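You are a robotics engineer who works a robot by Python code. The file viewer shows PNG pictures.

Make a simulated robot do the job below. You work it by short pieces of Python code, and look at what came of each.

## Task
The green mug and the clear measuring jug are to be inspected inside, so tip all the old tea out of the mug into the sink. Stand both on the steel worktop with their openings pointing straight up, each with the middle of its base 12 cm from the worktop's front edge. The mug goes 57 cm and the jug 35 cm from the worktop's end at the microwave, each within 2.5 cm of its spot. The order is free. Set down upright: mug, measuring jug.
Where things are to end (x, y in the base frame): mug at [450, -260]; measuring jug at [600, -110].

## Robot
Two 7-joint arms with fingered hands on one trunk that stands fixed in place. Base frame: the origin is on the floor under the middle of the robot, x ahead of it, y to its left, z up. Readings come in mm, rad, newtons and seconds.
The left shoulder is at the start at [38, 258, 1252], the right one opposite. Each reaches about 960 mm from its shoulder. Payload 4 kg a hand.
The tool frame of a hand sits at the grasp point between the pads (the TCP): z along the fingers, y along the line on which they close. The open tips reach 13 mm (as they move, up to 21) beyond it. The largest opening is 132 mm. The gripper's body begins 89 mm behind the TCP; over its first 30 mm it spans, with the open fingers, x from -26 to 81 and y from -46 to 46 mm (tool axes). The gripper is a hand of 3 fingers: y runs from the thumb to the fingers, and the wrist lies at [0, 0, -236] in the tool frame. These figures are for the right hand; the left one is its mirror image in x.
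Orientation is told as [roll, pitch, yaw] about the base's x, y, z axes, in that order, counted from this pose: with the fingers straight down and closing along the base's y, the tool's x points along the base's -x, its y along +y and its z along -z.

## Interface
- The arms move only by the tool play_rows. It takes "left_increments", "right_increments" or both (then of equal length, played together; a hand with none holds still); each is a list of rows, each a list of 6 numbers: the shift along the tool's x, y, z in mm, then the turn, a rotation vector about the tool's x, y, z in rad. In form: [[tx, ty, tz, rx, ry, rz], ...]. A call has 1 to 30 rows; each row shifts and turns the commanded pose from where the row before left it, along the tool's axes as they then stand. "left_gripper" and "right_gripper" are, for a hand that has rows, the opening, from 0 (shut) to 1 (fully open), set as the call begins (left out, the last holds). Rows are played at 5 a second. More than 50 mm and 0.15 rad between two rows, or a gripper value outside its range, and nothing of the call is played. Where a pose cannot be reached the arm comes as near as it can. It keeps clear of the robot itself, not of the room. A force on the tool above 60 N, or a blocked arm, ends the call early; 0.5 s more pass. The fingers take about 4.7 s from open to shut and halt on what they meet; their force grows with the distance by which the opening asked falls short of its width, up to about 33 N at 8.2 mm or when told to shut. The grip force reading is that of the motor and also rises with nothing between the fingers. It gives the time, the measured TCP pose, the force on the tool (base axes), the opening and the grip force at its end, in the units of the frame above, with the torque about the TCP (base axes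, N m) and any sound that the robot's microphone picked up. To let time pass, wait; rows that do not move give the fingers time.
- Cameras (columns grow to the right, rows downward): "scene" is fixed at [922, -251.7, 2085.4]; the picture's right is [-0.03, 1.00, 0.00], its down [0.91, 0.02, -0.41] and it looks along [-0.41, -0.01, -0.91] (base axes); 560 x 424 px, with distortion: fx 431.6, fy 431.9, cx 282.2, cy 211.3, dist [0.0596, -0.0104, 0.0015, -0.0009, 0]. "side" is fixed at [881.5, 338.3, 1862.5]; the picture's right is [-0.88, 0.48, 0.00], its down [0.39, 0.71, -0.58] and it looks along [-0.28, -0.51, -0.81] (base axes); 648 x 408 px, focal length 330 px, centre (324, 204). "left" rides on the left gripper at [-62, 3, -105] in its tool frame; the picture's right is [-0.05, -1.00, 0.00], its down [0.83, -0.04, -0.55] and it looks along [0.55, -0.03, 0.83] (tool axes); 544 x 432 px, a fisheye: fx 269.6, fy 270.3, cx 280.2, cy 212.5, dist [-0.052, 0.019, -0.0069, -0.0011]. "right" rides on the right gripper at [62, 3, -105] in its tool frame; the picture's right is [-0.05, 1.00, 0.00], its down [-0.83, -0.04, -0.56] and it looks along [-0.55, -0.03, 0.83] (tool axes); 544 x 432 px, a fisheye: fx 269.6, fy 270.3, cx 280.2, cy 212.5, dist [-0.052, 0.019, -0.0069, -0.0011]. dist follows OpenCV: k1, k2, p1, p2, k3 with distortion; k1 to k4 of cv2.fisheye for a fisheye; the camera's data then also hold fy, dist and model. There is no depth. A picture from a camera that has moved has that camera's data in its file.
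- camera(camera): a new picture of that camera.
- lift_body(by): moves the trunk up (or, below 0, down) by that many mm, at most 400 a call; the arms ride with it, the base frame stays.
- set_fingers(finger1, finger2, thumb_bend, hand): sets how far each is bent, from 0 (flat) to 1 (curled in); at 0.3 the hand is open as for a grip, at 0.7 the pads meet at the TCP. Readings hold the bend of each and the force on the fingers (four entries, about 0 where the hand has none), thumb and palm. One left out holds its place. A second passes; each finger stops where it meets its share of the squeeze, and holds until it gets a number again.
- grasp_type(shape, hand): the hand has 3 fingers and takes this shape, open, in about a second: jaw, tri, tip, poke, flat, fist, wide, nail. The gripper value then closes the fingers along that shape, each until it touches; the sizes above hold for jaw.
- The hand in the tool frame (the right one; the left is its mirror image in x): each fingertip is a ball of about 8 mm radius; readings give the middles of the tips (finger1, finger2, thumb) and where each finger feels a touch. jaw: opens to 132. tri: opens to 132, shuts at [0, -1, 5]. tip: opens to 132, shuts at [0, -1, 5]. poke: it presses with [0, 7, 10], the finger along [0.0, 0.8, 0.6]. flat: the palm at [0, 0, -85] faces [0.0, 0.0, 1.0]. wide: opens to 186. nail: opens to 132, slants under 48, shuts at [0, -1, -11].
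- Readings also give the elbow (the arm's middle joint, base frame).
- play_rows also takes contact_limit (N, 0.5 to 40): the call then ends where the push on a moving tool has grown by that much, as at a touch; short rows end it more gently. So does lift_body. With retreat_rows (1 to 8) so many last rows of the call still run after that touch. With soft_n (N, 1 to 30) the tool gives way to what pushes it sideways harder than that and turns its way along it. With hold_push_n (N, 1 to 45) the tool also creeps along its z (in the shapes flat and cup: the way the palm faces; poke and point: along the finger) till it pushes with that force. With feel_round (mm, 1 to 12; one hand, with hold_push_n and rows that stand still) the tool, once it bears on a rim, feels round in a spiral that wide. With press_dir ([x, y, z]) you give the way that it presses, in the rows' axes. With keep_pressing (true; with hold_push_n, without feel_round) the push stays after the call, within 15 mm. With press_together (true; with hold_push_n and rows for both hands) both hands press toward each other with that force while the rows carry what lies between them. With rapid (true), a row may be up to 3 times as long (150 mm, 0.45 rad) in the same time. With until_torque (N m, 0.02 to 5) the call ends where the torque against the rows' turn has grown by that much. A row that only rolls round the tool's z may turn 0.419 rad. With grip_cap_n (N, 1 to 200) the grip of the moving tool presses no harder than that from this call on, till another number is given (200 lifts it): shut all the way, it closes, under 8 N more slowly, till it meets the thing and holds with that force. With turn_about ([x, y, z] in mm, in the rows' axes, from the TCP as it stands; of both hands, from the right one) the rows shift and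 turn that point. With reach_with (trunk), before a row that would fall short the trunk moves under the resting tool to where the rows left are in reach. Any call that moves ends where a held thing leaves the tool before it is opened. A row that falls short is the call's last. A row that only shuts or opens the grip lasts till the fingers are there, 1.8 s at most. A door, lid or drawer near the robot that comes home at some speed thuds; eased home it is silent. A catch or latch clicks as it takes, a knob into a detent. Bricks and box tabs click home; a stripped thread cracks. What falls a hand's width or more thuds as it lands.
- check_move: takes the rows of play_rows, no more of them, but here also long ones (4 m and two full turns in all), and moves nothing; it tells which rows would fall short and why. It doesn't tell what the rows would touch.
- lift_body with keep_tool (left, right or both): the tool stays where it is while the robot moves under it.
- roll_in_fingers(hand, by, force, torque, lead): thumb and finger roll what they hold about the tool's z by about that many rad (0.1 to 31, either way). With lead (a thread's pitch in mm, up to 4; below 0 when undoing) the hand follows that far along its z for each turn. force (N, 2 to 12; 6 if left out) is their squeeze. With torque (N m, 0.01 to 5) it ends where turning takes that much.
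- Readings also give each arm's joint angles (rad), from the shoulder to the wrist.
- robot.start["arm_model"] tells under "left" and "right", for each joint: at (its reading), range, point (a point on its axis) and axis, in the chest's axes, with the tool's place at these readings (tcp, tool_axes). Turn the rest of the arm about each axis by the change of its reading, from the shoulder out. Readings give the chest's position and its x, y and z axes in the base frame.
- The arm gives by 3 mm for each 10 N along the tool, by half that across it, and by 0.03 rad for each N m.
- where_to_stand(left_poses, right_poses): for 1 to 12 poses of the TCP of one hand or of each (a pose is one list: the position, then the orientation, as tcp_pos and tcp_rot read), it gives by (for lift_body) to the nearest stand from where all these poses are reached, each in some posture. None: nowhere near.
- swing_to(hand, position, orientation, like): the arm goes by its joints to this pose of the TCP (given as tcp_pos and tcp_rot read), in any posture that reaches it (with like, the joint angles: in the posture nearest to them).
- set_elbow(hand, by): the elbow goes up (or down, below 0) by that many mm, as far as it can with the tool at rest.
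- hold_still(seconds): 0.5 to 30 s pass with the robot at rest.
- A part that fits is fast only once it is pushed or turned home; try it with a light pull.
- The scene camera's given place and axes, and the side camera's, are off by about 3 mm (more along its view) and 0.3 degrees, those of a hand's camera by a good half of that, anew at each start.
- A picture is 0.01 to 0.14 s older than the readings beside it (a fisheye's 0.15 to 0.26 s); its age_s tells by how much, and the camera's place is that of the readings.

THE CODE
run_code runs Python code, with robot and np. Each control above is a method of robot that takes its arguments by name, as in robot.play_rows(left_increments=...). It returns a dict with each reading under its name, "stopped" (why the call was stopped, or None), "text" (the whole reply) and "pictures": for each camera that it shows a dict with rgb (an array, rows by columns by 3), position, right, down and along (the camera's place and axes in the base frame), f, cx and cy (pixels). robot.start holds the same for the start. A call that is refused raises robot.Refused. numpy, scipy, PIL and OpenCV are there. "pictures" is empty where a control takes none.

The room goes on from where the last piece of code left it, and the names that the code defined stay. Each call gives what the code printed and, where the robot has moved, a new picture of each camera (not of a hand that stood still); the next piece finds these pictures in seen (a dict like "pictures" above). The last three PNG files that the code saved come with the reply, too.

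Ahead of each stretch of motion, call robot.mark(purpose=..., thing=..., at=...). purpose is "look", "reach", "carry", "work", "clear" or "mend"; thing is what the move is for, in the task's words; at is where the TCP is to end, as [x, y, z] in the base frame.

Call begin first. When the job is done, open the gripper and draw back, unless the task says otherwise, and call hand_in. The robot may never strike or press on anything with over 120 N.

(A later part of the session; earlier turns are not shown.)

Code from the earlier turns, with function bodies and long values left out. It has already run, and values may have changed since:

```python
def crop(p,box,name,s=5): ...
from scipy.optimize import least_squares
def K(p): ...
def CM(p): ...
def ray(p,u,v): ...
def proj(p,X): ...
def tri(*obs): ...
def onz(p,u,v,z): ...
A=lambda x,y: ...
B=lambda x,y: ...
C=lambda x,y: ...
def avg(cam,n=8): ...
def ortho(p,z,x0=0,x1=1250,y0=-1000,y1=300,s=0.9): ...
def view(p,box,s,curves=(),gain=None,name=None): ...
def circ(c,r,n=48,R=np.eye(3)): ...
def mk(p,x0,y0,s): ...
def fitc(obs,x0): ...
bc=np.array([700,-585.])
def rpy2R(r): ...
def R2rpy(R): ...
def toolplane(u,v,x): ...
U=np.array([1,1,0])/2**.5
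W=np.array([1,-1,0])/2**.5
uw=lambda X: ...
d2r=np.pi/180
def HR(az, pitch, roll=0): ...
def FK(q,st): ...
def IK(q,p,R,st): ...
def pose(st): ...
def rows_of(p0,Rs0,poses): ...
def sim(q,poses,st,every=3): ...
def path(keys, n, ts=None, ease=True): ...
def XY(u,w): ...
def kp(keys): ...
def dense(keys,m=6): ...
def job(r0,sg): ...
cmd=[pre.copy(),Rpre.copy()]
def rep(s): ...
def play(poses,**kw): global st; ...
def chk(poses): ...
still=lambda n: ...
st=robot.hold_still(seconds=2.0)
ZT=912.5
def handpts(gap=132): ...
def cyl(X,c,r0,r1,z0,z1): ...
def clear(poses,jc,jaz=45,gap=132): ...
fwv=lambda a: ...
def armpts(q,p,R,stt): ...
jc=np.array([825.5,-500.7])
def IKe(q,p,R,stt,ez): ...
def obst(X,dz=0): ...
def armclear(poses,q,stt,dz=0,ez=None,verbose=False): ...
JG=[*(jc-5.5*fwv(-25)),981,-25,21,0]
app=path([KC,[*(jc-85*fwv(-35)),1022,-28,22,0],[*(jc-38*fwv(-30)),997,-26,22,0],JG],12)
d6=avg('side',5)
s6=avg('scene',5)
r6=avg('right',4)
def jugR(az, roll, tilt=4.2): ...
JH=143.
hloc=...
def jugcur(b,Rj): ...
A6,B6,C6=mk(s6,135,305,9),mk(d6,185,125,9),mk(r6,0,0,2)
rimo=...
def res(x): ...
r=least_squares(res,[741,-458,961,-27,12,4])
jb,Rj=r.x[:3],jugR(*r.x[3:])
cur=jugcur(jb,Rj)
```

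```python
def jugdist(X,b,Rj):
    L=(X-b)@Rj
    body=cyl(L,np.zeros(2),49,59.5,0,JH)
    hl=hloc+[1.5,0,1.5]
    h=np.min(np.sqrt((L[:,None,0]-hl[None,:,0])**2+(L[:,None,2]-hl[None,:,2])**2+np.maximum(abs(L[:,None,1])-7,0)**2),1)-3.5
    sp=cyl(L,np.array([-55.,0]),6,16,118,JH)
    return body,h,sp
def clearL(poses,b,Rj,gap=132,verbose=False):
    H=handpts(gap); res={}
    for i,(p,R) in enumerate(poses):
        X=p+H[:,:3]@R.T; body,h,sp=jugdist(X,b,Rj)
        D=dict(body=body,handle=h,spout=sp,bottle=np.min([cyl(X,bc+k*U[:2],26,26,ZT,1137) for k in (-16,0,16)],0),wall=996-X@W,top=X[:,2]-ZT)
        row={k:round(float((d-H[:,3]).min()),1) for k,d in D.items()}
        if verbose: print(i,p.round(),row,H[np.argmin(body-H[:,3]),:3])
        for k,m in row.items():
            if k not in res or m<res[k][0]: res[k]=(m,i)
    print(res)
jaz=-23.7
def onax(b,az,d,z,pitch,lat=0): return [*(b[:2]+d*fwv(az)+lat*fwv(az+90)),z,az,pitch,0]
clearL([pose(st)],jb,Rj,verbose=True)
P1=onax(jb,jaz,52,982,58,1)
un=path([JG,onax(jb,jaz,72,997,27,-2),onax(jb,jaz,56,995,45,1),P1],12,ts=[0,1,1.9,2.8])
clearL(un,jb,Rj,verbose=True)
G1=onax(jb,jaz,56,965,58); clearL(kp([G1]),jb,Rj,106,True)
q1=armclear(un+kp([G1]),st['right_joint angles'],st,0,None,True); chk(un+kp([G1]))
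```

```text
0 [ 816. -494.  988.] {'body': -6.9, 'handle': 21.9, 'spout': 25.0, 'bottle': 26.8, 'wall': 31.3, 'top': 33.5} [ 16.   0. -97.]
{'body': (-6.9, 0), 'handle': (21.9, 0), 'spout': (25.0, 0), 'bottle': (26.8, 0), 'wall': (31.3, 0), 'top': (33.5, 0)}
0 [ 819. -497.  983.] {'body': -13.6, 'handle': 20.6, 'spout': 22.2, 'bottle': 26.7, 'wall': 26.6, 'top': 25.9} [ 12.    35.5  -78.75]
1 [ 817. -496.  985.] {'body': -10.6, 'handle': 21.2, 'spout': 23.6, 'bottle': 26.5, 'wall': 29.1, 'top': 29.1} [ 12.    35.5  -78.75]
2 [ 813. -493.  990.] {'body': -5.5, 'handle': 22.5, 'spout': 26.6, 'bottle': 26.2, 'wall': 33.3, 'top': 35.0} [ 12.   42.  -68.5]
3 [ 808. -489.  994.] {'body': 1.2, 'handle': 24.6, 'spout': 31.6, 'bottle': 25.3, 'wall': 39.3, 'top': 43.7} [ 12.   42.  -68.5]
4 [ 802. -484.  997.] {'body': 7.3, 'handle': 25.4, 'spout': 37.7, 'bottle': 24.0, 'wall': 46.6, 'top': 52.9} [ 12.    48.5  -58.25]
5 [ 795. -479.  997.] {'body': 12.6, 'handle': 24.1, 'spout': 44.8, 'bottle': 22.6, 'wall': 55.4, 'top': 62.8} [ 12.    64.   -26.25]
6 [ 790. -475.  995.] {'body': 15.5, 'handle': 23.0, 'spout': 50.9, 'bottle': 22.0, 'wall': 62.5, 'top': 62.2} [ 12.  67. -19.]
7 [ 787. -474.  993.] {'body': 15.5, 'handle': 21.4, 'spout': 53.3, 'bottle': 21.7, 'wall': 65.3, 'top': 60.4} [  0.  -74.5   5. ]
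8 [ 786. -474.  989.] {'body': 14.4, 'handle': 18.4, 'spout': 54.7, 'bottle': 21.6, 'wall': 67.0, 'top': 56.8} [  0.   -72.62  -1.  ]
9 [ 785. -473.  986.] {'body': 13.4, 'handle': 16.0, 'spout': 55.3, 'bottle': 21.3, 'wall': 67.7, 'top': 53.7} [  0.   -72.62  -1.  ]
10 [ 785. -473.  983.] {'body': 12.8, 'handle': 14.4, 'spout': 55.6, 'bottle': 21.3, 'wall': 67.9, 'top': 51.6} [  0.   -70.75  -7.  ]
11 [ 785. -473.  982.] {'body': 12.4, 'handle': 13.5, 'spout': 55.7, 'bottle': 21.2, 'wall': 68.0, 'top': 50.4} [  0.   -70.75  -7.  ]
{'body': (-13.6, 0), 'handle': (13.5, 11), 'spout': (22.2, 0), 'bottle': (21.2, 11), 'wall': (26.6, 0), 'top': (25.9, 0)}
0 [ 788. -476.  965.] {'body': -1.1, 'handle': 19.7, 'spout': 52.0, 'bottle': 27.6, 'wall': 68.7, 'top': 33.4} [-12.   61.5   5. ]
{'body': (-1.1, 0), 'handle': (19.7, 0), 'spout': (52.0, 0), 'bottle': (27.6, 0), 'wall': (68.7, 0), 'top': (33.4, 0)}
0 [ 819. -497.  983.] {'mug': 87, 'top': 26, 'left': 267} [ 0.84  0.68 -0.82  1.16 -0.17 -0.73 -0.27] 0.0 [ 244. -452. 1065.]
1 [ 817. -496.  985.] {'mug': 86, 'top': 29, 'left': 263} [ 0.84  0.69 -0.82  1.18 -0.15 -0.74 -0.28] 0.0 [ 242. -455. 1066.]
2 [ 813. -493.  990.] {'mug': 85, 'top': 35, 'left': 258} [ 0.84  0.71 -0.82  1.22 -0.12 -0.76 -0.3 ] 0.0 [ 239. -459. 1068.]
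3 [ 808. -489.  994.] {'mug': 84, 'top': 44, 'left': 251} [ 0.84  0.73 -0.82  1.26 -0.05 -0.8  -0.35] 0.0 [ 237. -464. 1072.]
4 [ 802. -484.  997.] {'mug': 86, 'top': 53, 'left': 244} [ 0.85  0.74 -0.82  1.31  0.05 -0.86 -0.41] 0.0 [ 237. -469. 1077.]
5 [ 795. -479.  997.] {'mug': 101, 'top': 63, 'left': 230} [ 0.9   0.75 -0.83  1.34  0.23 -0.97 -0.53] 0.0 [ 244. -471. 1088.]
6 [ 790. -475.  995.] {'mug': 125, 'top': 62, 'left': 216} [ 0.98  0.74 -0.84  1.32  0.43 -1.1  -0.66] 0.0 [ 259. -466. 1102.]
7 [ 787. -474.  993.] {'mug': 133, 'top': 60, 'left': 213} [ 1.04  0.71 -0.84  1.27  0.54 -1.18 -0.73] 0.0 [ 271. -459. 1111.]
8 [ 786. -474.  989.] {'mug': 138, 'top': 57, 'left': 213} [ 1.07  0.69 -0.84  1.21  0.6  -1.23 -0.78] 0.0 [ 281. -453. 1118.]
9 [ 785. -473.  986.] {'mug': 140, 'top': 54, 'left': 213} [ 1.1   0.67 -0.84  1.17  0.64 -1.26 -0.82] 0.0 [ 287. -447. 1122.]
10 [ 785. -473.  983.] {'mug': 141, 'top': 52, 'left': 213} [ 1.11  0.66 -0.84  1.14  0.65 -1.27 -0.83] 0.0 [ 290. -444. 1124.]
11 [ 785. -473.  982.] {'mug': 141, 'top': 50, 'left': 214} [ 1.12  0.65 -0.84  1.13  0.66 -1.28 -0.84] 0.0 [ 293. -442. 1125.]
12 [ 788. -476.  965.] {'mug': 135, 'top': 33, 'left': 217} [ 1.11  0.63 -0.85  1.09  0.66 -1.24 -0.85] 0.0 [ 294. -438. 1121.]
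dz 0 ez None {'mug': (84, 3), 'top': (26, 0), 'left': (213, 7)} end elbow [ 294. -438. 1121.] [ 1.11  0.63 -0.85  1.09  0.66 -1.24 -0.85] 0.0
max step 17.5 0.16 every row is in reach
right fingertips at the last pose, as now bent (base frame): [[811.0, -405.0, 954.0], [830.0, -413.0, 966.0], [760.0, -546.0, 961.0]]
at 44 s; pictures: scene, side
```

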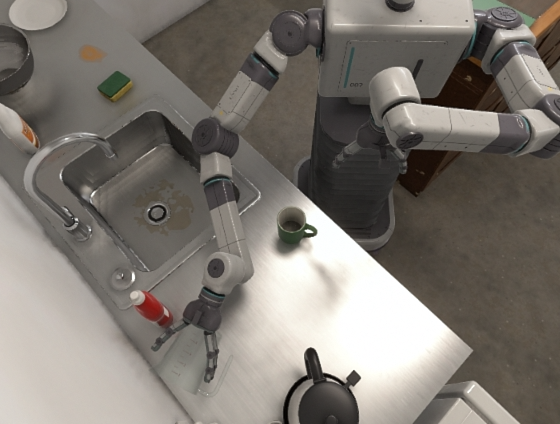

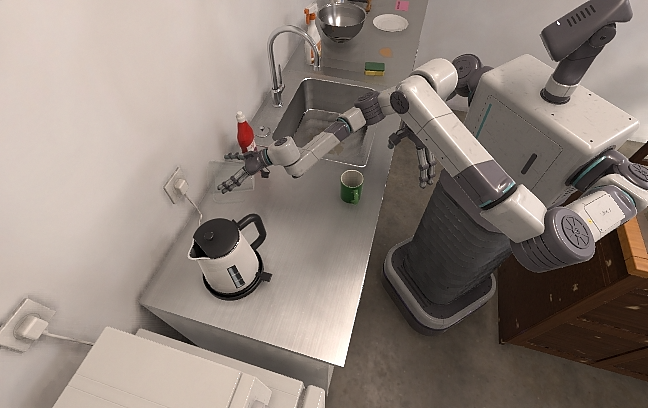

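```python
P1=onax(jb,jaz,52,985,58,2)
un=path([JG,onax(jb,jaz,72,997,27,-2),onax(jb,jaz,56,996,45,2),P1],15,ts=[0,1,1.9,2.8])
robot.mark(purpose='mend',thing='clear measuring jug',at=[float(x) for x in P1[:3]])
play(un)
def look_jug(b,Rj,extra=()):
    global s7,d7,r7
    s7,d7,r7=avg('scene',4),avg('side',4),avg('right',3); cur=jugcur(b,Rj)+list(extra); c=b+70*Rj[:,2]
    boxes=[]
    for p_,n,h,s in ((s7,'a.png',60,8),(d7,'b.png',50,9)):
        u,v=proj(p_,c)[0].round().astype(int); v=min(v,p_['rgb'].shape[0]-h); boxes.append((u-h,v-h,u+h,v+h)); view(p_,boxes[-1],s,cur,gain=3,name=n)
    view(r7,(0,0,544,432),2,cur,gain=3,name='c.png'); print([tuple(map(int,x)) for x in boxes])
look_jug(jb,Rj)
```

```text
t 47.0 stopped None pos [ 785.9 -473.4  984.2] err [ 0.3 -0.9 -0.8] [-0.001, -0.005, 0.003]
   contact_force [0.6, 0.1, 0.0]
   torque [0.06, -0.02, -0.02]
   finger_gap 131.3
   finger_force 0.1
   finger forces [0.1, 0.0, 0.0, 0.1, 0.1, 0.0]
   fingertips [[12.1, 73.9, 4.9], [-11.8, 74.4, 4.5], [-0.5, -75.4, 4.1]]
   joint angles [1.1, 0.66, -0.81, 1.182, 0.644, -1.307, -0.836]
   elbow [288.1, -448.5, 1119.4]
   right_bend: [0.3, 0.3, 0.3]
   right joints allow a turn about the tool's z of: [4.538, -2.269]
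   chest position: [4.3, -3.0, 1253.4]
[(130, 293, 250, 413), (182, 128, 282, 228)]
at 47 s; pictures: scene, right, side, a.png, b.png, c.png
```

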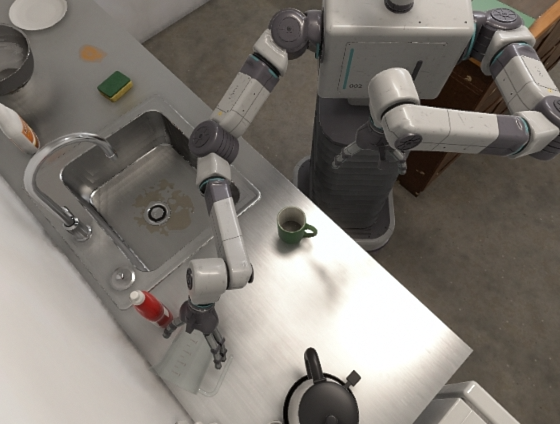

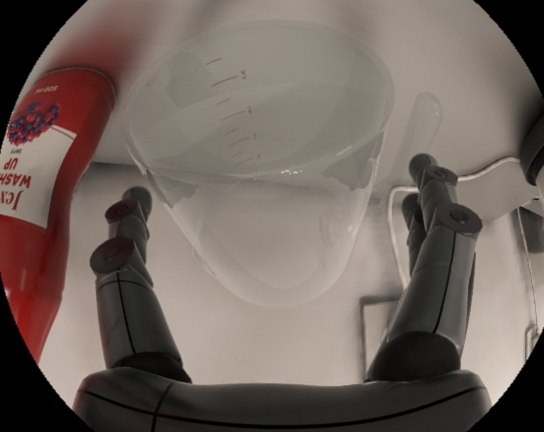

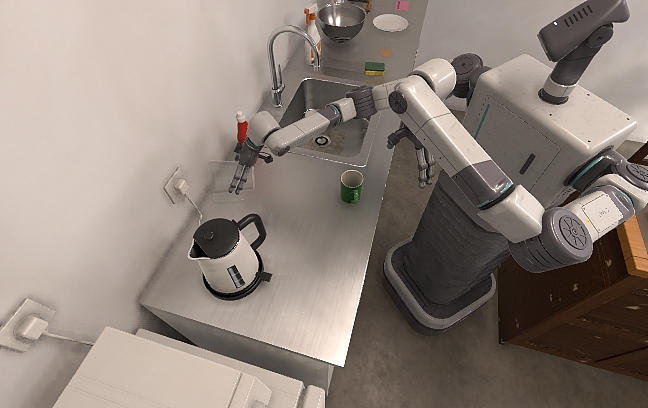

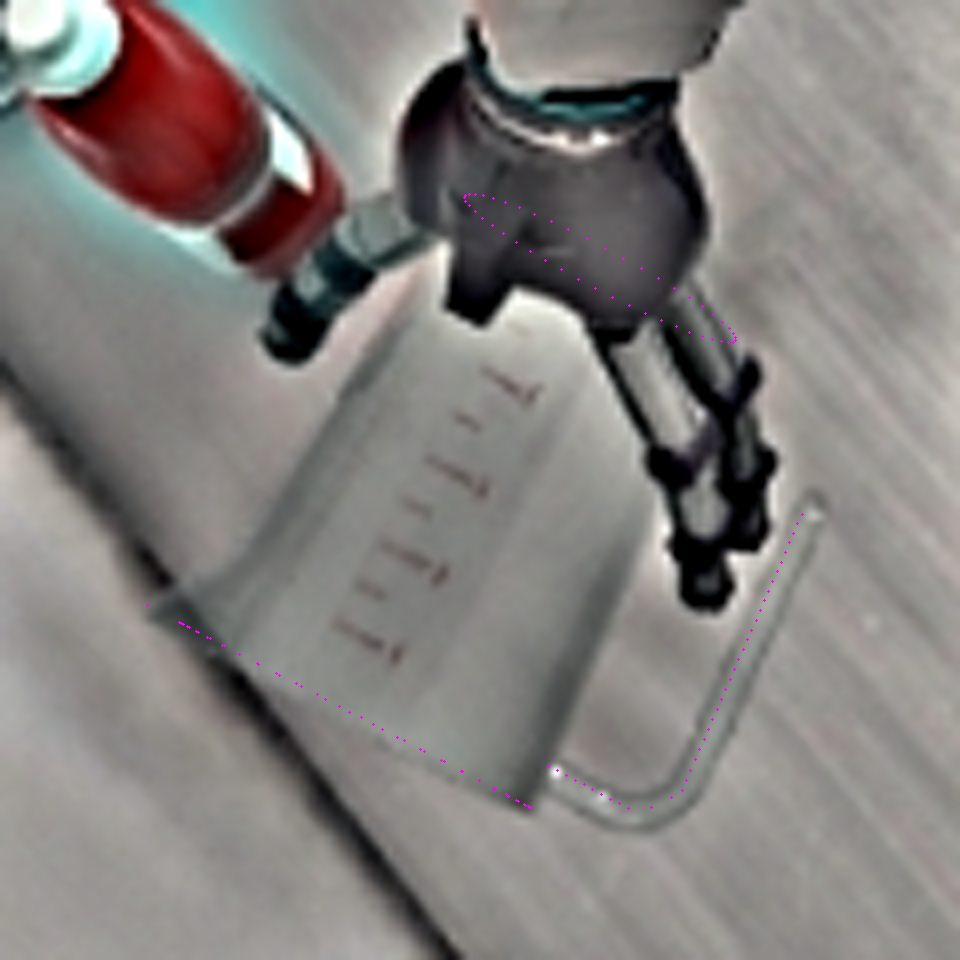

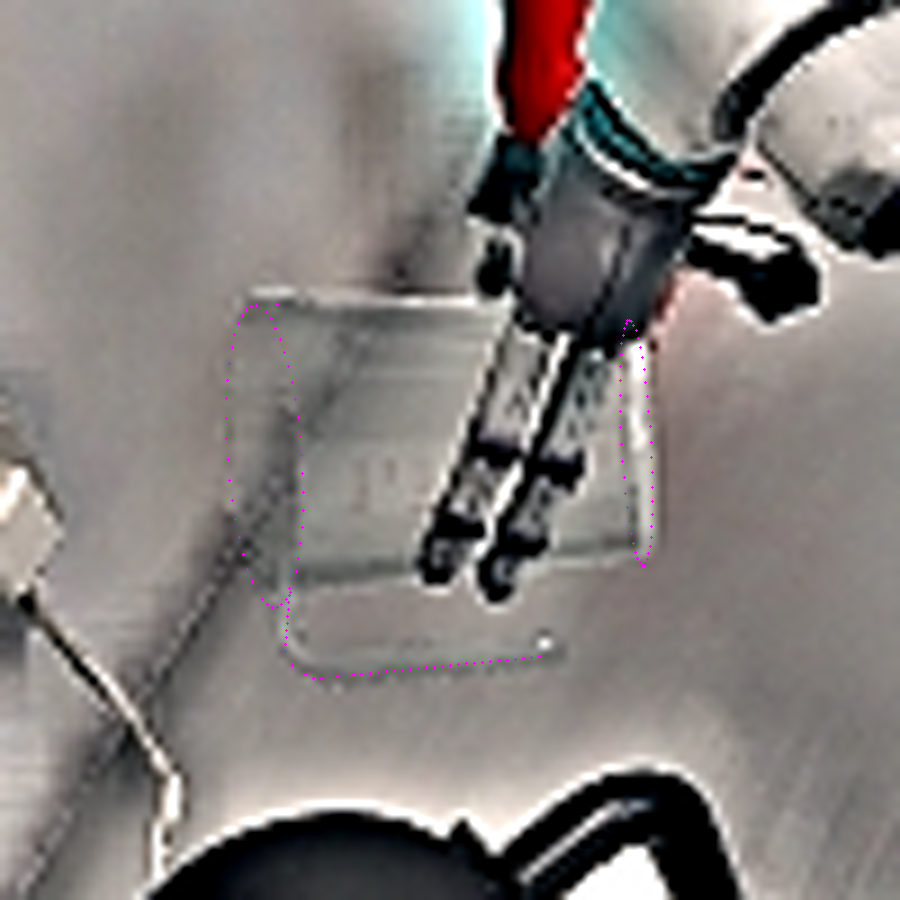

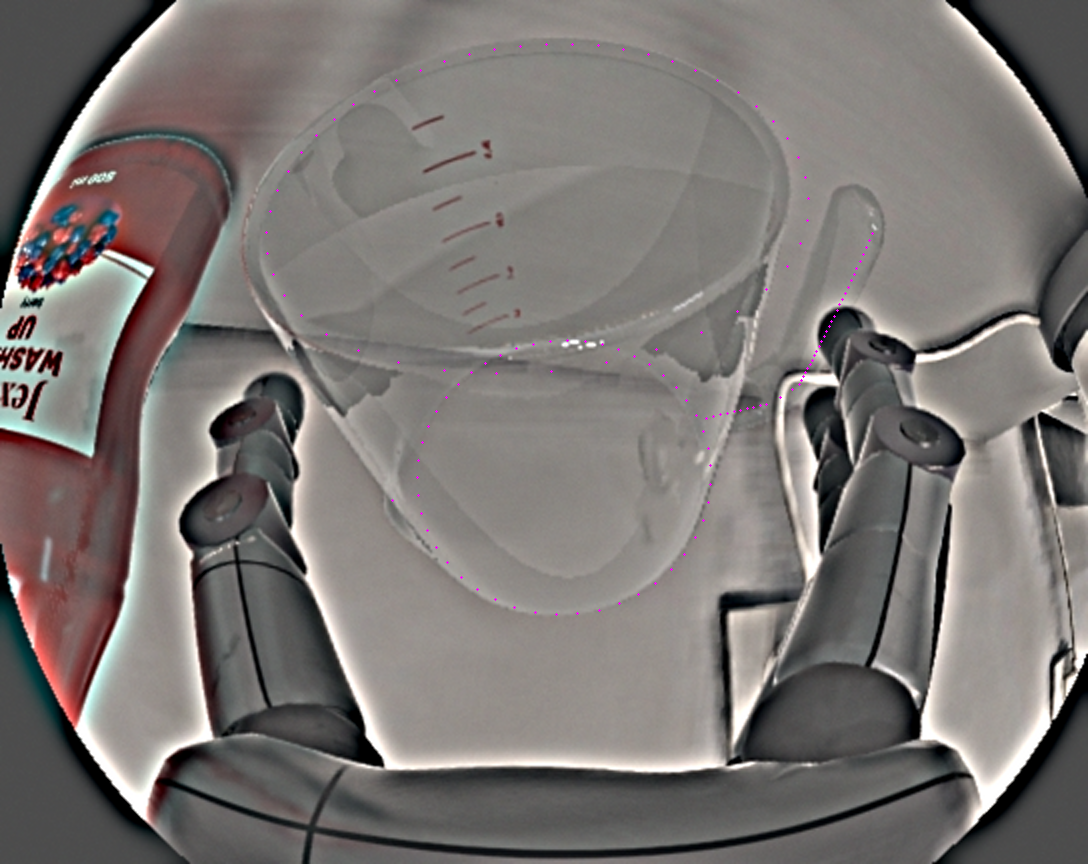

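```python
jb=np.array([736.3,-455.5,961.5]); jaz=-23.0; Rj=jugR(jaz,11)
G1=onax(jb,jaz,57,966,58)
robot.mark(purpose='mend',thing='clear measuring jug',at=[float(x) for x in G1[:3]])
play(path([P1,G1],4),contact_limit=3)
if not st['stopped'] and max(st['right_finger forces'])<1:
    play(still(2),right_gripper=0.0,grip_cap_n=18)
```

```text
t 48.4 stopped None pos [ 789.3 -478.1  964.6] err [ 0.5 -0.3 -1.4] [0.0, -0.002, -0.0]
   contact_force [-0.7, 0.5, -0.6]
   torque [-0.02, 0.03, -0.04]
   finger_gap 131.3
   finger_force 0.0
   finger forces [0.0, 0.0, 0.0, 0.0, 0.0, 0.0]
   fingertips [[12.1, 73.9, 4.9], [-11.8, 74.4, 4.5], [-0.5, -75.4, 4.1]]
   joint angles [1.089, 0.648, -0.817, 1.134, 0.644, -1.262, -0.857]
   elbow [290.3, -444.5, 1116.5]
   right_bend: [0.3, 0.3, 0.3]
   right joints allow a turn about the tool's z of: [4.538, -2.269]
   chest position: [4.3, -3.0, 1253.4]
t 50.3 stopped None pos [ 789.3 -478.3  964.6] err [ 0.5 -0.5 -1.4] [-0.001, -0.001, -0.001]
   contact_force [0.3, -0.2, -0.1]
   torque [-0.03, 0.0, 0.0]
   finger_gap 106.4
   finger_force 17.9
   finger forces [9.0, 9.0, 0.0, 0.1, 17.9, 0.0]
   fingertips [[12.8, 58.9, 6.1], [-12.0, 61.8, 5.9], [-0.1, -61.9, 5.1]]
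   joint angles [1.089, 0.648, -0.817, 1.134, 0.644, -1.262, -0.857]
   elbow [290.3, -444.5, 1116.5]
   right_mean force: [-0.3, -0.07, 0.19]
   right_bend: [0.39, 0.38, 0.38]
   right_touch: [[11.3, 55.0, 4.9], [-11.9, 56.1, 5.5], [-0.7, -56.1, -3.6]]
   right joints allow a turn about the tool's z of: [4.538, -2.269]
   chest position: [4.3, -3.1, 1253.4]
at 50 s; pictures: scene, right, side
```

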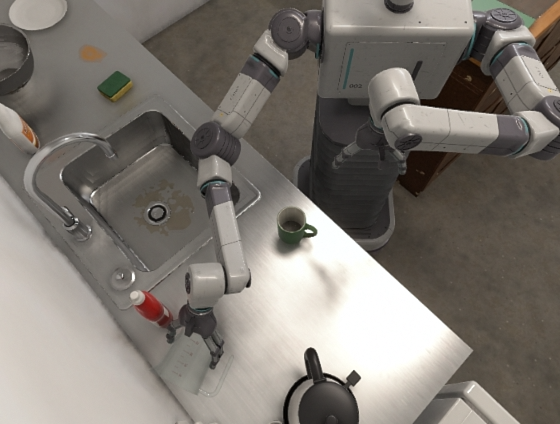

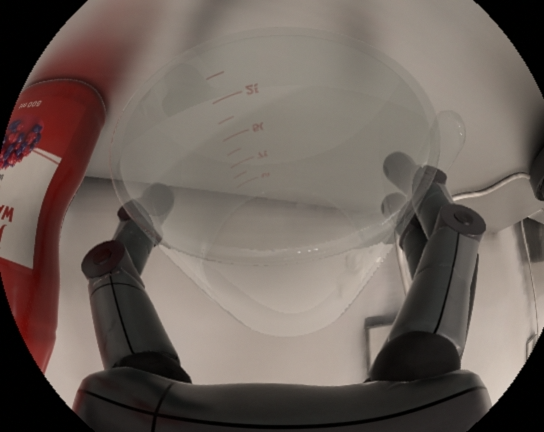

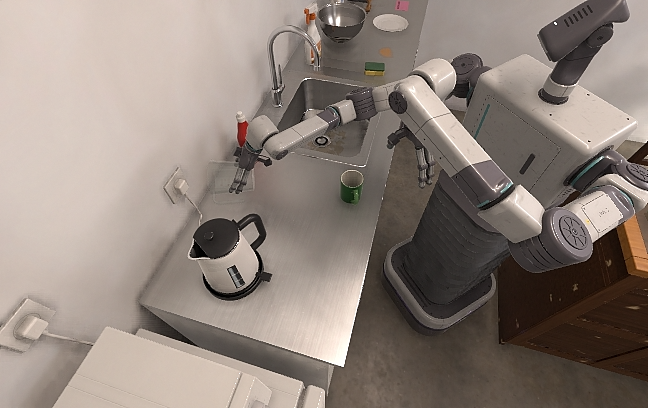

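```python
pG,RG=pose(st); jb_t=RG.T@(jb-pG); Rj_t=RG.T@Rj
def jugpts(b,Rj): return np.vstack([circ(b+z*Rj[:,2],49+10.5*z/JH,24,R=Rj) for z in np.linspace(0,JH,6)]+[b+(hloc+[5,y,3])@Rj.T for y in (-10,10)]+[b+np.array([[-72,0,JH]])@Rj.T])
def carried(poses,bt,Rt,dz=0):
    res={}
    for i,(p,R) in enumerate(poses):
        X=jugpts(p+R@bt,R@Rt); D=obst(X,dz); D.update(bottle=np.min([cyl(X,bc+k*U[:2],26,26,ZT,1137) for k in (-16,0,16)],0),wall=998-X@W,kettle=np.minimum(cyl(X,np.array([925,-160.]),95,95,ZT,1150),cyl(X,np.array([815,-195.]),35,35,ZT,1130)))
        for k,d in D.items():
            if k not in res or d.min()<res[k][0]: res[k]=(round(float(d.min()),1),i)
    print('jug:',res)
q0=st['right_joint angles']
for xy,az in [((620,-390),0),((610,-390),10),((600,-390),0),((620,-380),25)]:
    L1=[*xy,966,az,58,0]; print('---',xy,az)
    c1=path([G1,[770,-462,980,-23,58,0],[690,-410,992,(az-23)/2,58,0],[xy[0]+8,xy[1]-1,982,az,58,0],[*xy,971,az,58,0]],12)
    b2=np.array([*(np.array(xy)-57*fwv(az)),961.5])
    G2=onax(b2,az,72,969,108)
    rg=path([L1,onax(b2,az,64,971,83),G2],9)
    carried(c1,jb_t,Rj_t); clearL(rg,b2,jugR(az,11)); q2=armclear(c1+rg,q0,st); chk(c1+rg)
```

```text
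--- (620, -390) 0
jug: {'mug': (108.9, 11), 'top': (4.6, 0), 'left': (307.9, 9), 'bottle': (43.2, 0), 'wall': (2.6, 0), 'kettle': (97.4, 6)}
{'body': (1.9, 8), 'handle': (7.3, 0), 'spout': (28.0, 8), 'bottle': (99.6, 8), 'wall': (164.4, 8), 'top': (35.2, 0)}
dz 0 ez None {'mug': (98, 11), 'top': (35, 12), 'left': (130, 10)} end elbow [ 326. -422. 1161.] [ 1.3   0.58 -1.    1.03  1.23 -2.01 -1.21] 0.003
max step 29.8 0.168 every row is in reach
right fingertips at the last pose, as now bent (base frame): [[622.0, -331.0, 966.0], [645.0, -328.0, 959.0], [634.0, -452.0, 964.0]]
--- (610, -390) 10
jug: {'mug': (95.5, 11), 'top': (4.9, 0), 'left': (308.7, 9), 'bottle': (43.4, 0), 'wall': (3.1, 0), 'kettle': (95.6, 6)}
{'body': (1.9, 8), 'handle': (7.3, 0), 'spout': (28.0, 8), 'bottle': (100.9, 8), 'wall': (184.2, 8), 'top': (35.2, 0)}
dz 0 ez None {'mug': (101, 11), 'top': (35, 12), 'left': (146, 13)} end elbow [ 318. -435. 1161.] [ 1.29  0.63 -1.05  1.14  1.25 -2.01 -1.32] 0.003
max step 30.4 0.168 every row is in reach
right fingertips at the last pose, as now bent (base frame): [[602.0, -332.0, 966.0], [624.0, -325.0, 959.0], [634.0, -449.0, 964.0]]
--- (600, -390) 0
jug: {'mug': (94.9, 11), 'top': (4.9, 0), 'left': (299.3, 9), 'bottle': (43.4, 0), 'wall': (2.9, 0), 'kettle': (98.8, 6)}
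{'body': (1.9, 8), 'handle': (7.3, 0), 'spout': (28.0, 8), 'bottle': (112.1, 8), 'wall': (178.5, 8), 'top': (35.2, 0)}
dz 0 ez None {'mug': (93, 11), 'top': (35, 12), 'left': (127, 9)} end elbow [ 309. -447. 1159.] [ 1.27  0.67 -1.02  1.18  1.3  -2.01 -1.14] 0.002
max step 31.8 0.168 every row is in reach
right fingertips at the last pose, as now bent (base frame): [[602.0, -331.0, 966.0], [625.0, -328.0, 959.0], [614.0, -452.0, 963.0]]
--- (620, -380) 25
jug: {'mug': (85.0, 11), 'top': (5.2, 0), 'left': (308.3, 9), 'bottle': (43.5, 0), 'wall': (3.6, 0), 'kettle': (93.3, 6)}
{'body': (1.9, 8), 'handle': (7.3, 0), 'spout': (28.0, 8), 'bottle': (105.1, 0), 'wall': (205.8, 8), 'top': (35.2, 0)}
dz 0 ez None {'mug': (100, 11), 'top': (35, 12), 'left': (168, 13)} end elbow [ 325. -423. 1160.] [ 1.3   0.58 -1.08  1.14  1.19 -2.01 -1.55] 0.003
max step 29.2 0.182 every row is in reach
right fingertips at the last pose, as now bent (base frame): [[597.0, -326.0, 966.0], [616.0, -314.0, 959.0], [659.0, -431.0, 964.0]]
at 50 s; pictures: scene, side
```

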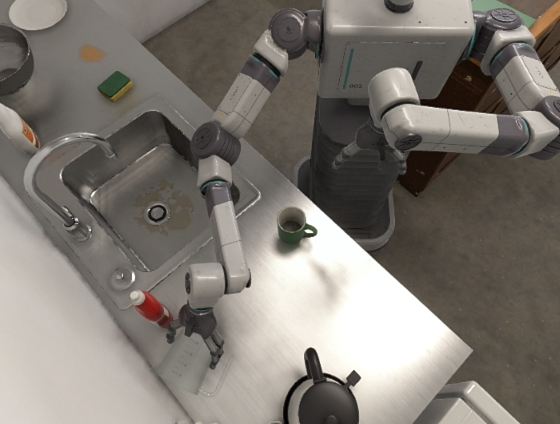

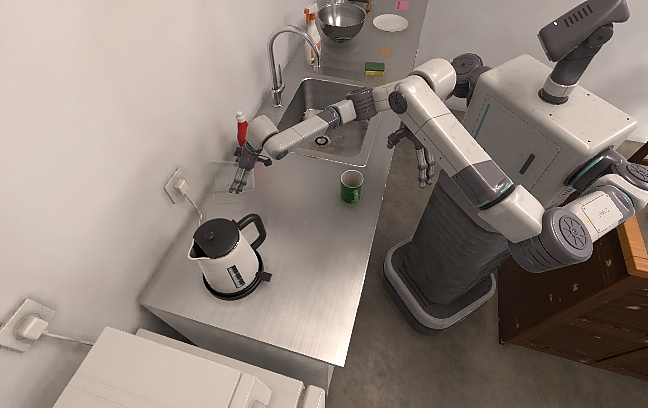

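```python
xy,az=(600,-390),-8
L1=[*xy,966,az,58,0]
c1=path([G1,[770,-462,980,-23,58,0],[680,-410,992,-15,58,0],[xy[0]+8,xy[1]-1,982,az,58,0],[*xy,971,az,58,0]],13)
carried(c1,jb_t,Rj_t); armclear(c1,q0,st)
robot.mark(purpose='mend',thing='clear measuring jug',at=[600,-390,965])
play(c1)
if not st['stopped'] and st['right_finger_gap']>100:
    play(kp([[*xy,z,az,58,0] for z in (969,967,965.8,964.8,963.8,962.8,961.8)]),contact_limit=3)
```

```text
jug: {'mug': (94.5, 12), 'top': (4.4, 0), 'left': (296.0, 10), 'bottle': (43.2, 0), 'wall': (2.3, 0), 'kettle': (106.0, 7)}
dz 0 ez None {'mug': (78, 12), 'top': (37, 0), 'left': (113, 10)} end elbow [ 143. -554. 1115.] [ 0.59  1.11 -0.64  2.07  0.74 -1.32 -0.67] 0.0
t 53.4 stopped None pos [ 601.3 -390.   969.4] err [ 1.3  0.  -1.6] [-0.0, -0.003, -0.0]
   contact_force [-0.3, 1.0, -1.0]
   torque [-0.02, -0.02, -0.01]
   finger_gap 106.0
   finger_force 17.5
   finger forces [9.3, 9.0, 0.0, 0.1, 18.0, 0.0]
   fingertips [[12.8, 58.9, 6.1], [-12.0, 61.8, 5.9], [-0.2, -61.3, 4.5]]
   joint angles [0.597, 1.122, -0.663, 2.082, 0.738, -1.318, -0.651]
   elbow [138.1, -556.2, 1121.3]
   right_bend: [0.39, 0.38, 0.38]
   right_touch: [[11.0, 54.8, 5.2], [-11.3, 55.5, 5.0], [-1.1, -55.7, -3.1]]
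   right joints allow a turn about the tool's z of: [4.712, -2.443]
   chest position: [3.2, -2.1, 1253.4]
t 55.2 stopped stopped in row 7 (right hand): the force on the tool changed by as much as was asked; the commanded pose now lies on the row's line, as far along as the tool got pos [ 600.2 -390.3  965.3] err [0. 0. 0.] [0.0, 0.0, 0.0]
   contact_force [-0.2, 0.5, -0.1]
   torque [0.03, 0.03, 0.0]
   finger_gap 105.9
   finger_force 17.9
   finger forces [9.2, 9.0, 0.1, 0.0, 17.8, 0.1]
   fingertips [[12.8, 58.9, 6.1], [-12.0, 61.8, 5.9], [-0.2, -61.3, 4.5]]
   joint angles [0.588, 1.121, -0.667, 2.077, 0.73, -1.306, -0.651]
   elbow [140.5, -552.7, 1118.8]
   right_bend: [0.39, 0.38, 0.38]
   right_touch: [[10.5, 54.8, 5.1], [-11.9, 55.5, 4.5], [-1.0, -56.5, -2.5]]
   right joints allow a turn about the tool's z of: [4.712, -2.443]
   chest position: [2.9, -2.0, 1253.4]
   stopped in row 7 (right hand): the force on the tool changed by as much as was asked; the commanded pose now lies on the row's line, as far along as the tool got
at 55 s; pictures: scene, right, side
```

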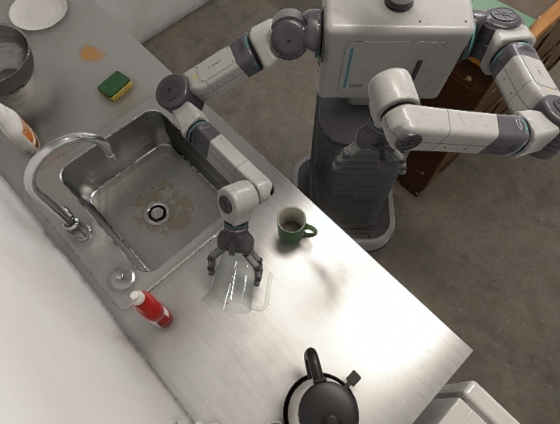

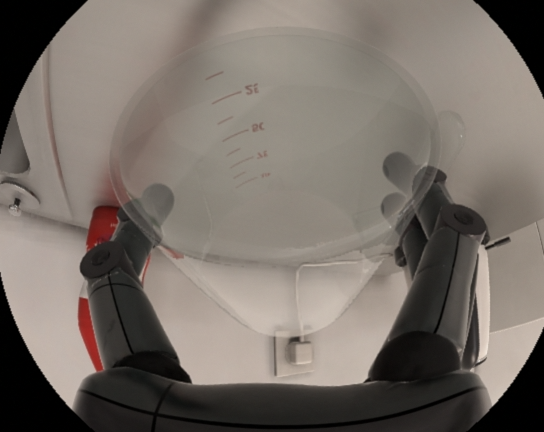

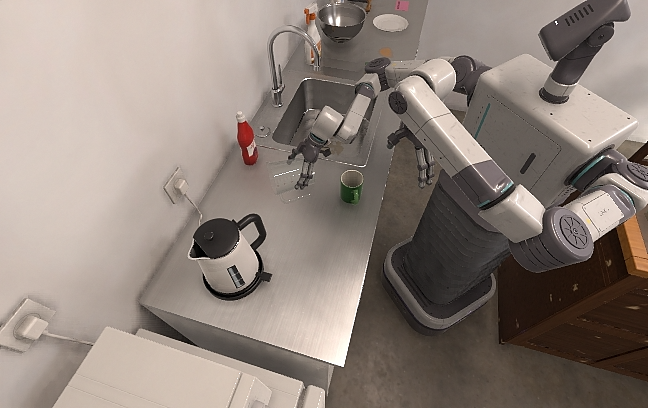

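```python
L1=[600,-390,965.5,az,58,0]; cmd[0],cmd[1]=kp([L1])[0]
p,R=pose(st); b2=p+R@jb_t; Rj2=R@Rj_t; print(b2,Rj2[:,2])
P2=onax(b2,az,71,979,107)
rg=path([L1,onax(b2,az,63,975,82),P2],12)
clearL(rg,b2,Rj2); armclear(rg,st['right_joint angles'],st); chk(rg+kp([onax(b2,az,69,970,107)]))
robot.mark(purpose='mend',thing='clear measuring jug',at=[float(x) for x in P2[:3]])
play(still(1),right_gripper=1.0)
if max(st['right_finger forces'])<0.6 and st['right_finger_gap']>125:
    play(rg)
look_jug(b2,Rj2)
```

```text
[ 543.1  -382.09  962.09] [ 0.99 -0.14  0.08]
{'body': (4.8, 0), 'handle': (7.1, 0), 'spout': (32.9, 11), 'bottle': (105.7, 11), 'wall': (174.4, 11), 'top': (34.6, 0)}
dz 0 ez None {'mug': (78, 0), 'top': (35, 0), 'left': (116, 1)} end elbow [ 303. -453. 1160.] [ 1.26  0.69 -0.98  1.2   1.32 -2.01 -1.  ] 0.002
max step 9.2 0.122 every row is in reach
right fingertips at the last pose, as now bent (base frame): [[607.0, -332.0, 967.0], [630.0, -332.0, 960.0], [602.0, -453.0, 965.0]]
t 56.6 stopped None pos [ 600.3 -390.1  965.4] err [ 0.3 -0.1 -0.1] [-0.0, -0.003, -0.0]
   contact_force [0.2, 1.2, 0.3]
   torque [-0.01, -0.02, -0.02]
   finger_gap 130.9
   finger_force 0.1
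   finger forces [0.3, 0.0, 0.0, 0.1, 0.1, 0.1]
   fingertips [[12.2, 74.2, 5.7], [-11.9, 74.3, 5.4], [0.8, -74.3, 3.7]]
   joint angles [0.588, 1.121, -0.667, 2.077, 0.73, -1.306, -0.651]
   elbow [140.5, -552.7, 1118.8]
   right_mean force: [-0.31, 0.18, 0.12]
   right_bend: [0.3, 0.3, 0.31]
   right joints allow a turn about the tool's z of: [4.712, -2.443]
   chest position: [3.0, -1.9, 1253.4]
t 59.6 stopped None pos [ 614.8 -391.   977.4] err [ 1.4  1.  -1.6] [0.001, -0.001, 0.006]
   contact_force [-0.3, -0.1, 0.0]
   torque [-0.02, -0.02, -0.01]
   finger_gap 131.0
   finger_force 0.1
   finger forces [0.0, 0.3, 0.0, 0.1, 0.1, 0.0]
   fingertips [[12.2, 74.2, 5.7], [-11.9, 74.3, 5.4], [0.8, -74.3, 3.7]]
   joint angles [1.293, 0.721, -1.049, 1.23, 1.384, -1.977, -0.979]
   elbow [299.2, -462.6, 1169.3]
   right_bend: [0.3, 0.3, 0.31]
   right joints allow a turn about the tool's z of: [4.014, -1.92]
   chest position: [3.7, -1.5, 1256.1]
[(173, 218, 293, 338), (241, 124, 341, 224)]
at 60 s; pictures: scene, right, side, a.png, b.png, c.png
```

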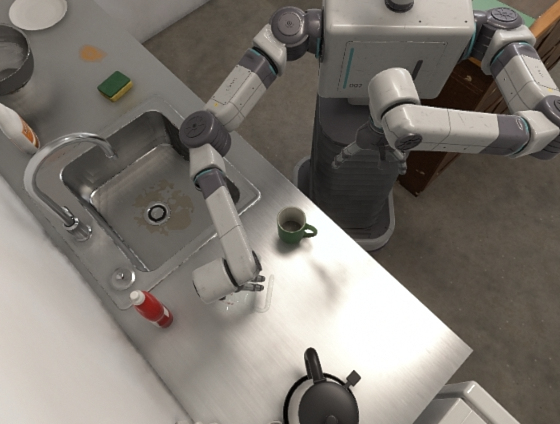

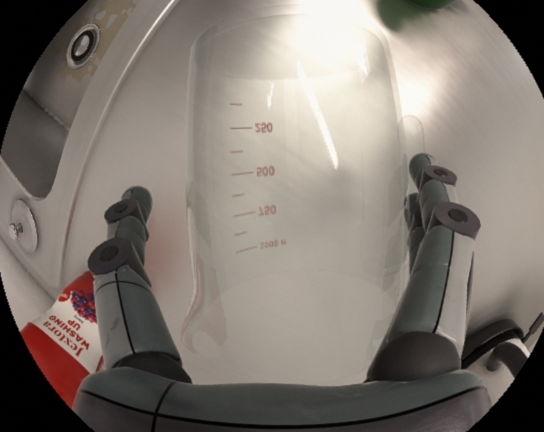

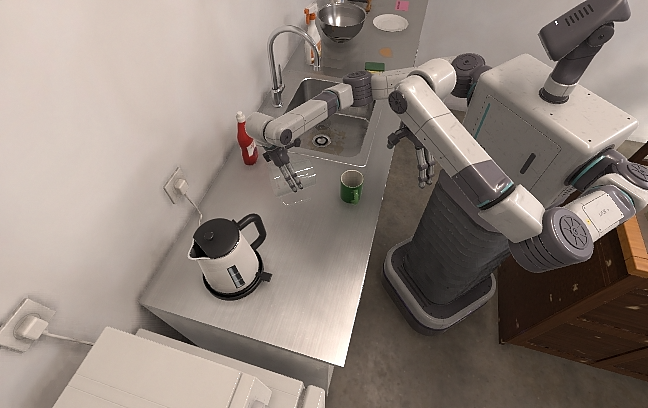

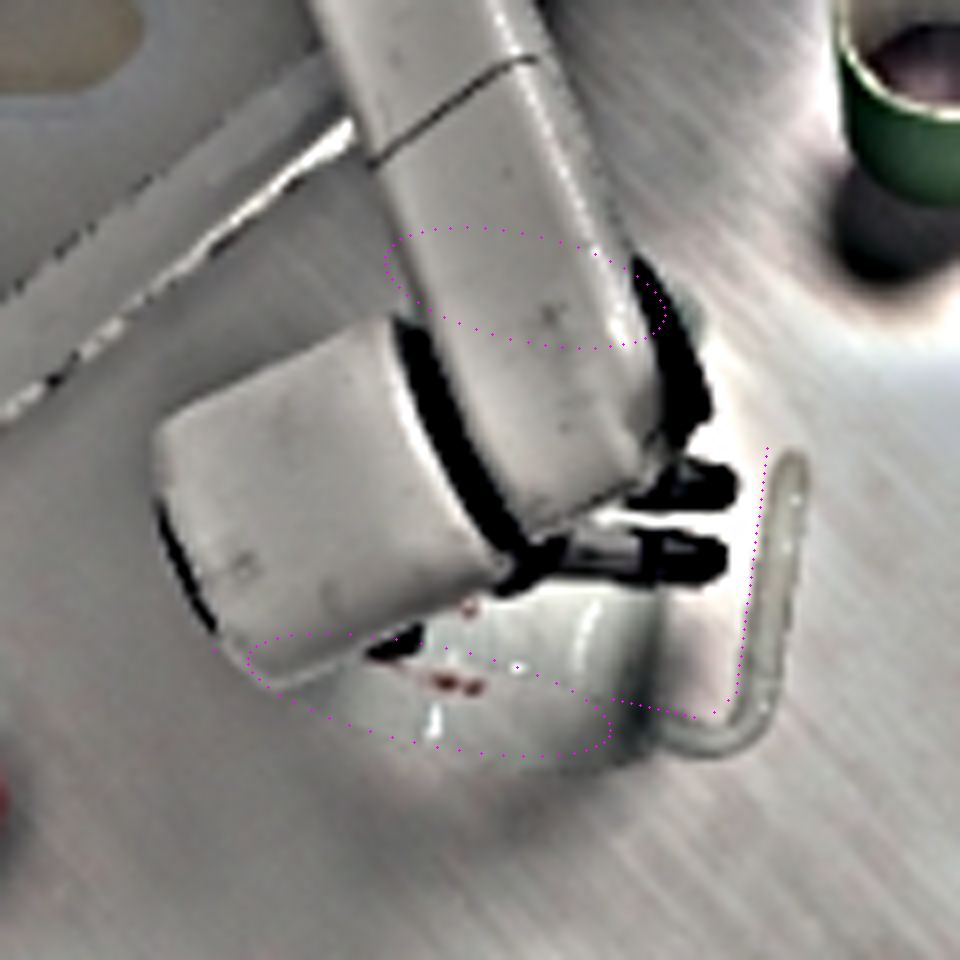

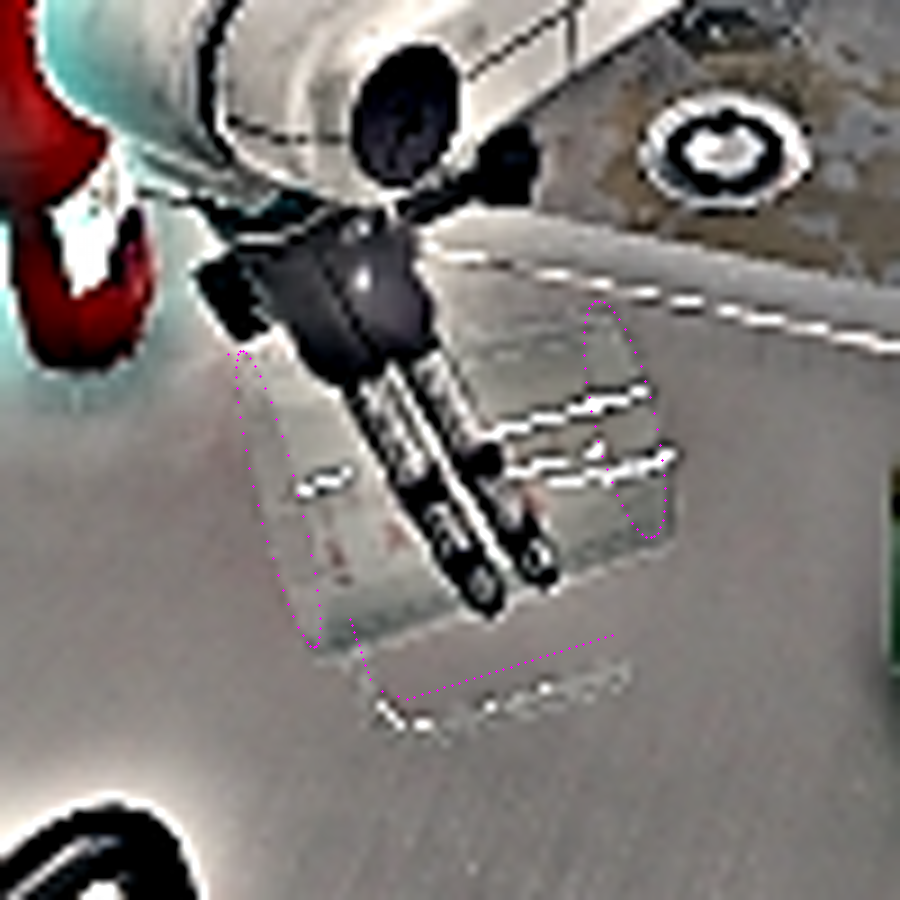

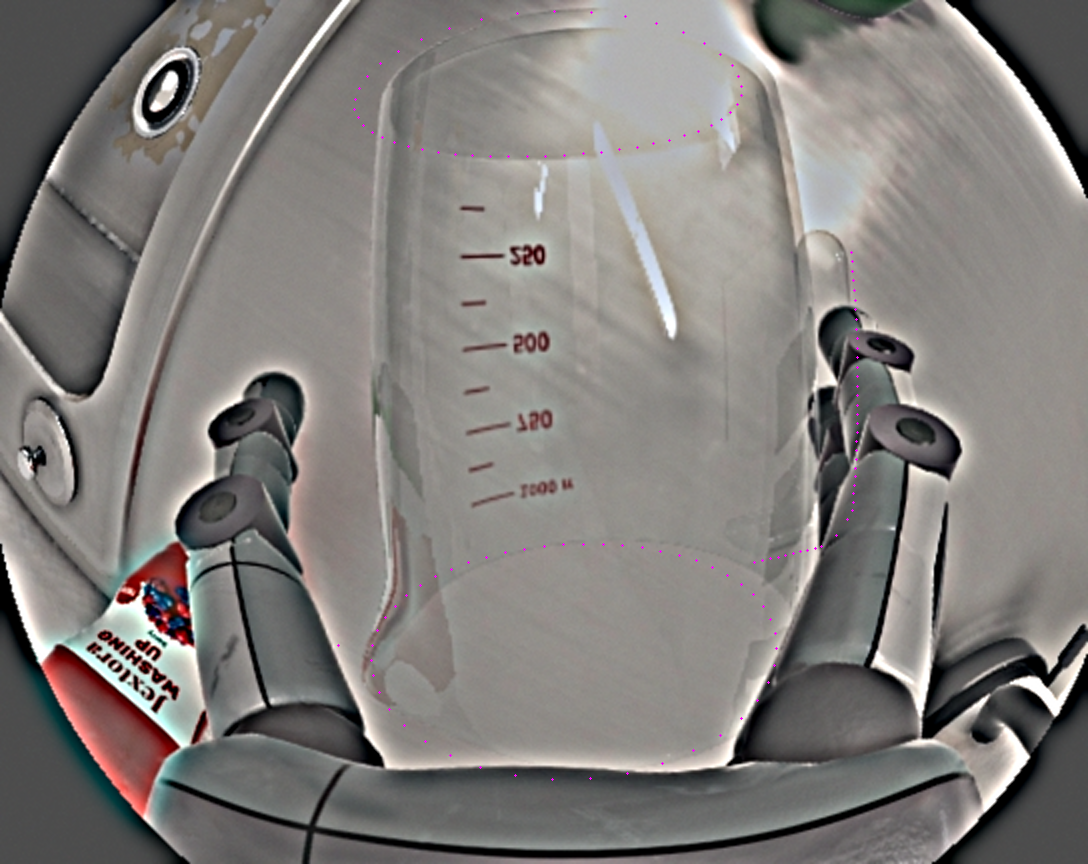

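```python
A7,B7,C7=mk(s7,173,218,8),mk(d7,241,124,9),mk(r7,0,0,2)
p,R=pose(st)
X,e=tri(A7(392,655),B7(245,338)); print('block',R.T@(X-p),e)
o,d=ray(*B7(245,340)); o=R.T@(o-p); d=R.T@d; print([o+d*(y-o[1])/d[1] for y in (-20,-5)])
def fitjug(sil,basec,pts,x0):
    def res(x):
        Rj=jugR(x[2],x[3],4.2); b=np.array([x[0],x[1],x[4]]); a=Rj[:,2]; out=[]
        for o_ in sil:
            o,d=ray(*o_); t=np.linspace(20,1500,3000); L=(o+t[:,None]*d-b)@Rj
            out.append((np.hypot(L[:,0],L[:,1])-(49.3+10*np.clip(L[:,2],0,JH)/JH)).min())
        for o_ in basec:
            o,d=ray(*o_); c=circ(b,49,360,Rj); out.append(np.linalg.norm(np.cross(c-o,d),axis=1).min())
        for o_,L in pts:
            o,d=ray(*o_); out+=list(0.5*np.cross(b+Rj@np.array(L,float)-o,d))
        out.append((x[4]-961.5)*.5)
        return out
    r=least_squares(res,x0,diff_step=1e-3); print(r.x,np.std(r.fun)); return np.array([r.x[0],r.x[1],r.x[4]]),jugR(r.x[2],r.x[3]),r.x[2]
b2,Rj2,az2=fitjug([C7(*q) for q in [(378,130),(372,250),(374,400),(384,520),(787,120),(805,240),(816,350)]],[C7(*q) for q in [(470,33),(600,10),(480,152),(560,158)]],[(A7(792,455),[95,0,32]),(B7(632,675),[95,0,32]),(C7(820,232),[95,0,32]),(A7(660,735),[59,0,131])],[544,-373,-7,22,961.5])
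G2=onax(b2,az2,69,970,107,1)
clearL(path([P2,G2],4),b2,Rj2,verbose=True); chk(path([P2,G2],4))
view(r7,(0,0,544,432),2,jugcur(b2,Rj2),gain=3,name='c.png');
```

```text
block [ -45.26   -0.57 -104.51] [3.8, 3.8]
[array([-45.46, -20.  , -83.48]), array([-42.7,  -5. , -99.1])]
[ 544.21 -374.75   -6.16   24.7   961.55] 1.2165377037348677
0 [ 613. -391.  978.] {'body': -2.1, 'handle': 31.3, 'spout': 32.2, 'bottle': 107.1, 'wall': 175.6, 'top': 48.5} [-12.  67. -19.]
1 [ 613. -387.  974.] {'body': 0.3, 'handle': 26.2, 'spout': 29.4, 'bottle': 110.9, 'wall': 179.1, 'top': 45.2} [-12.    64.   -26.25]
2 [ 613. -383.  971.] {'body': 2.8, 'handle': 21.4, 'spout': 27.0, 'bottle': 114.9, 'wall': 182.6, 'top': 41.9} [-12.   61.  -33.5]
3 [ 613. -381.  970.] {'body': 3.7, 'handle': 19.6, 'spout': 26.3, 'bottle': 116.3, 'wall': 183.9, 'top': 40.7} [-12.   61.  -33.5]
{'body': (-2.1, 0), 'handle': (19.6, 3), 'spout': (26.3, 3), 'bottle': (107.1, 0), 'wall': (175.6, 0), 'top': (40.7, 3)}
max step 5.2 0.012 every row is in reach
right fingertips at the last pose, as now bent (base frame): [[608.0, -307.0, 968.0], [631.0, -309.0, 961.0], [604.0, -456.0, 965.0]]
at 60 s; pictures: scene, side, c.png
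```

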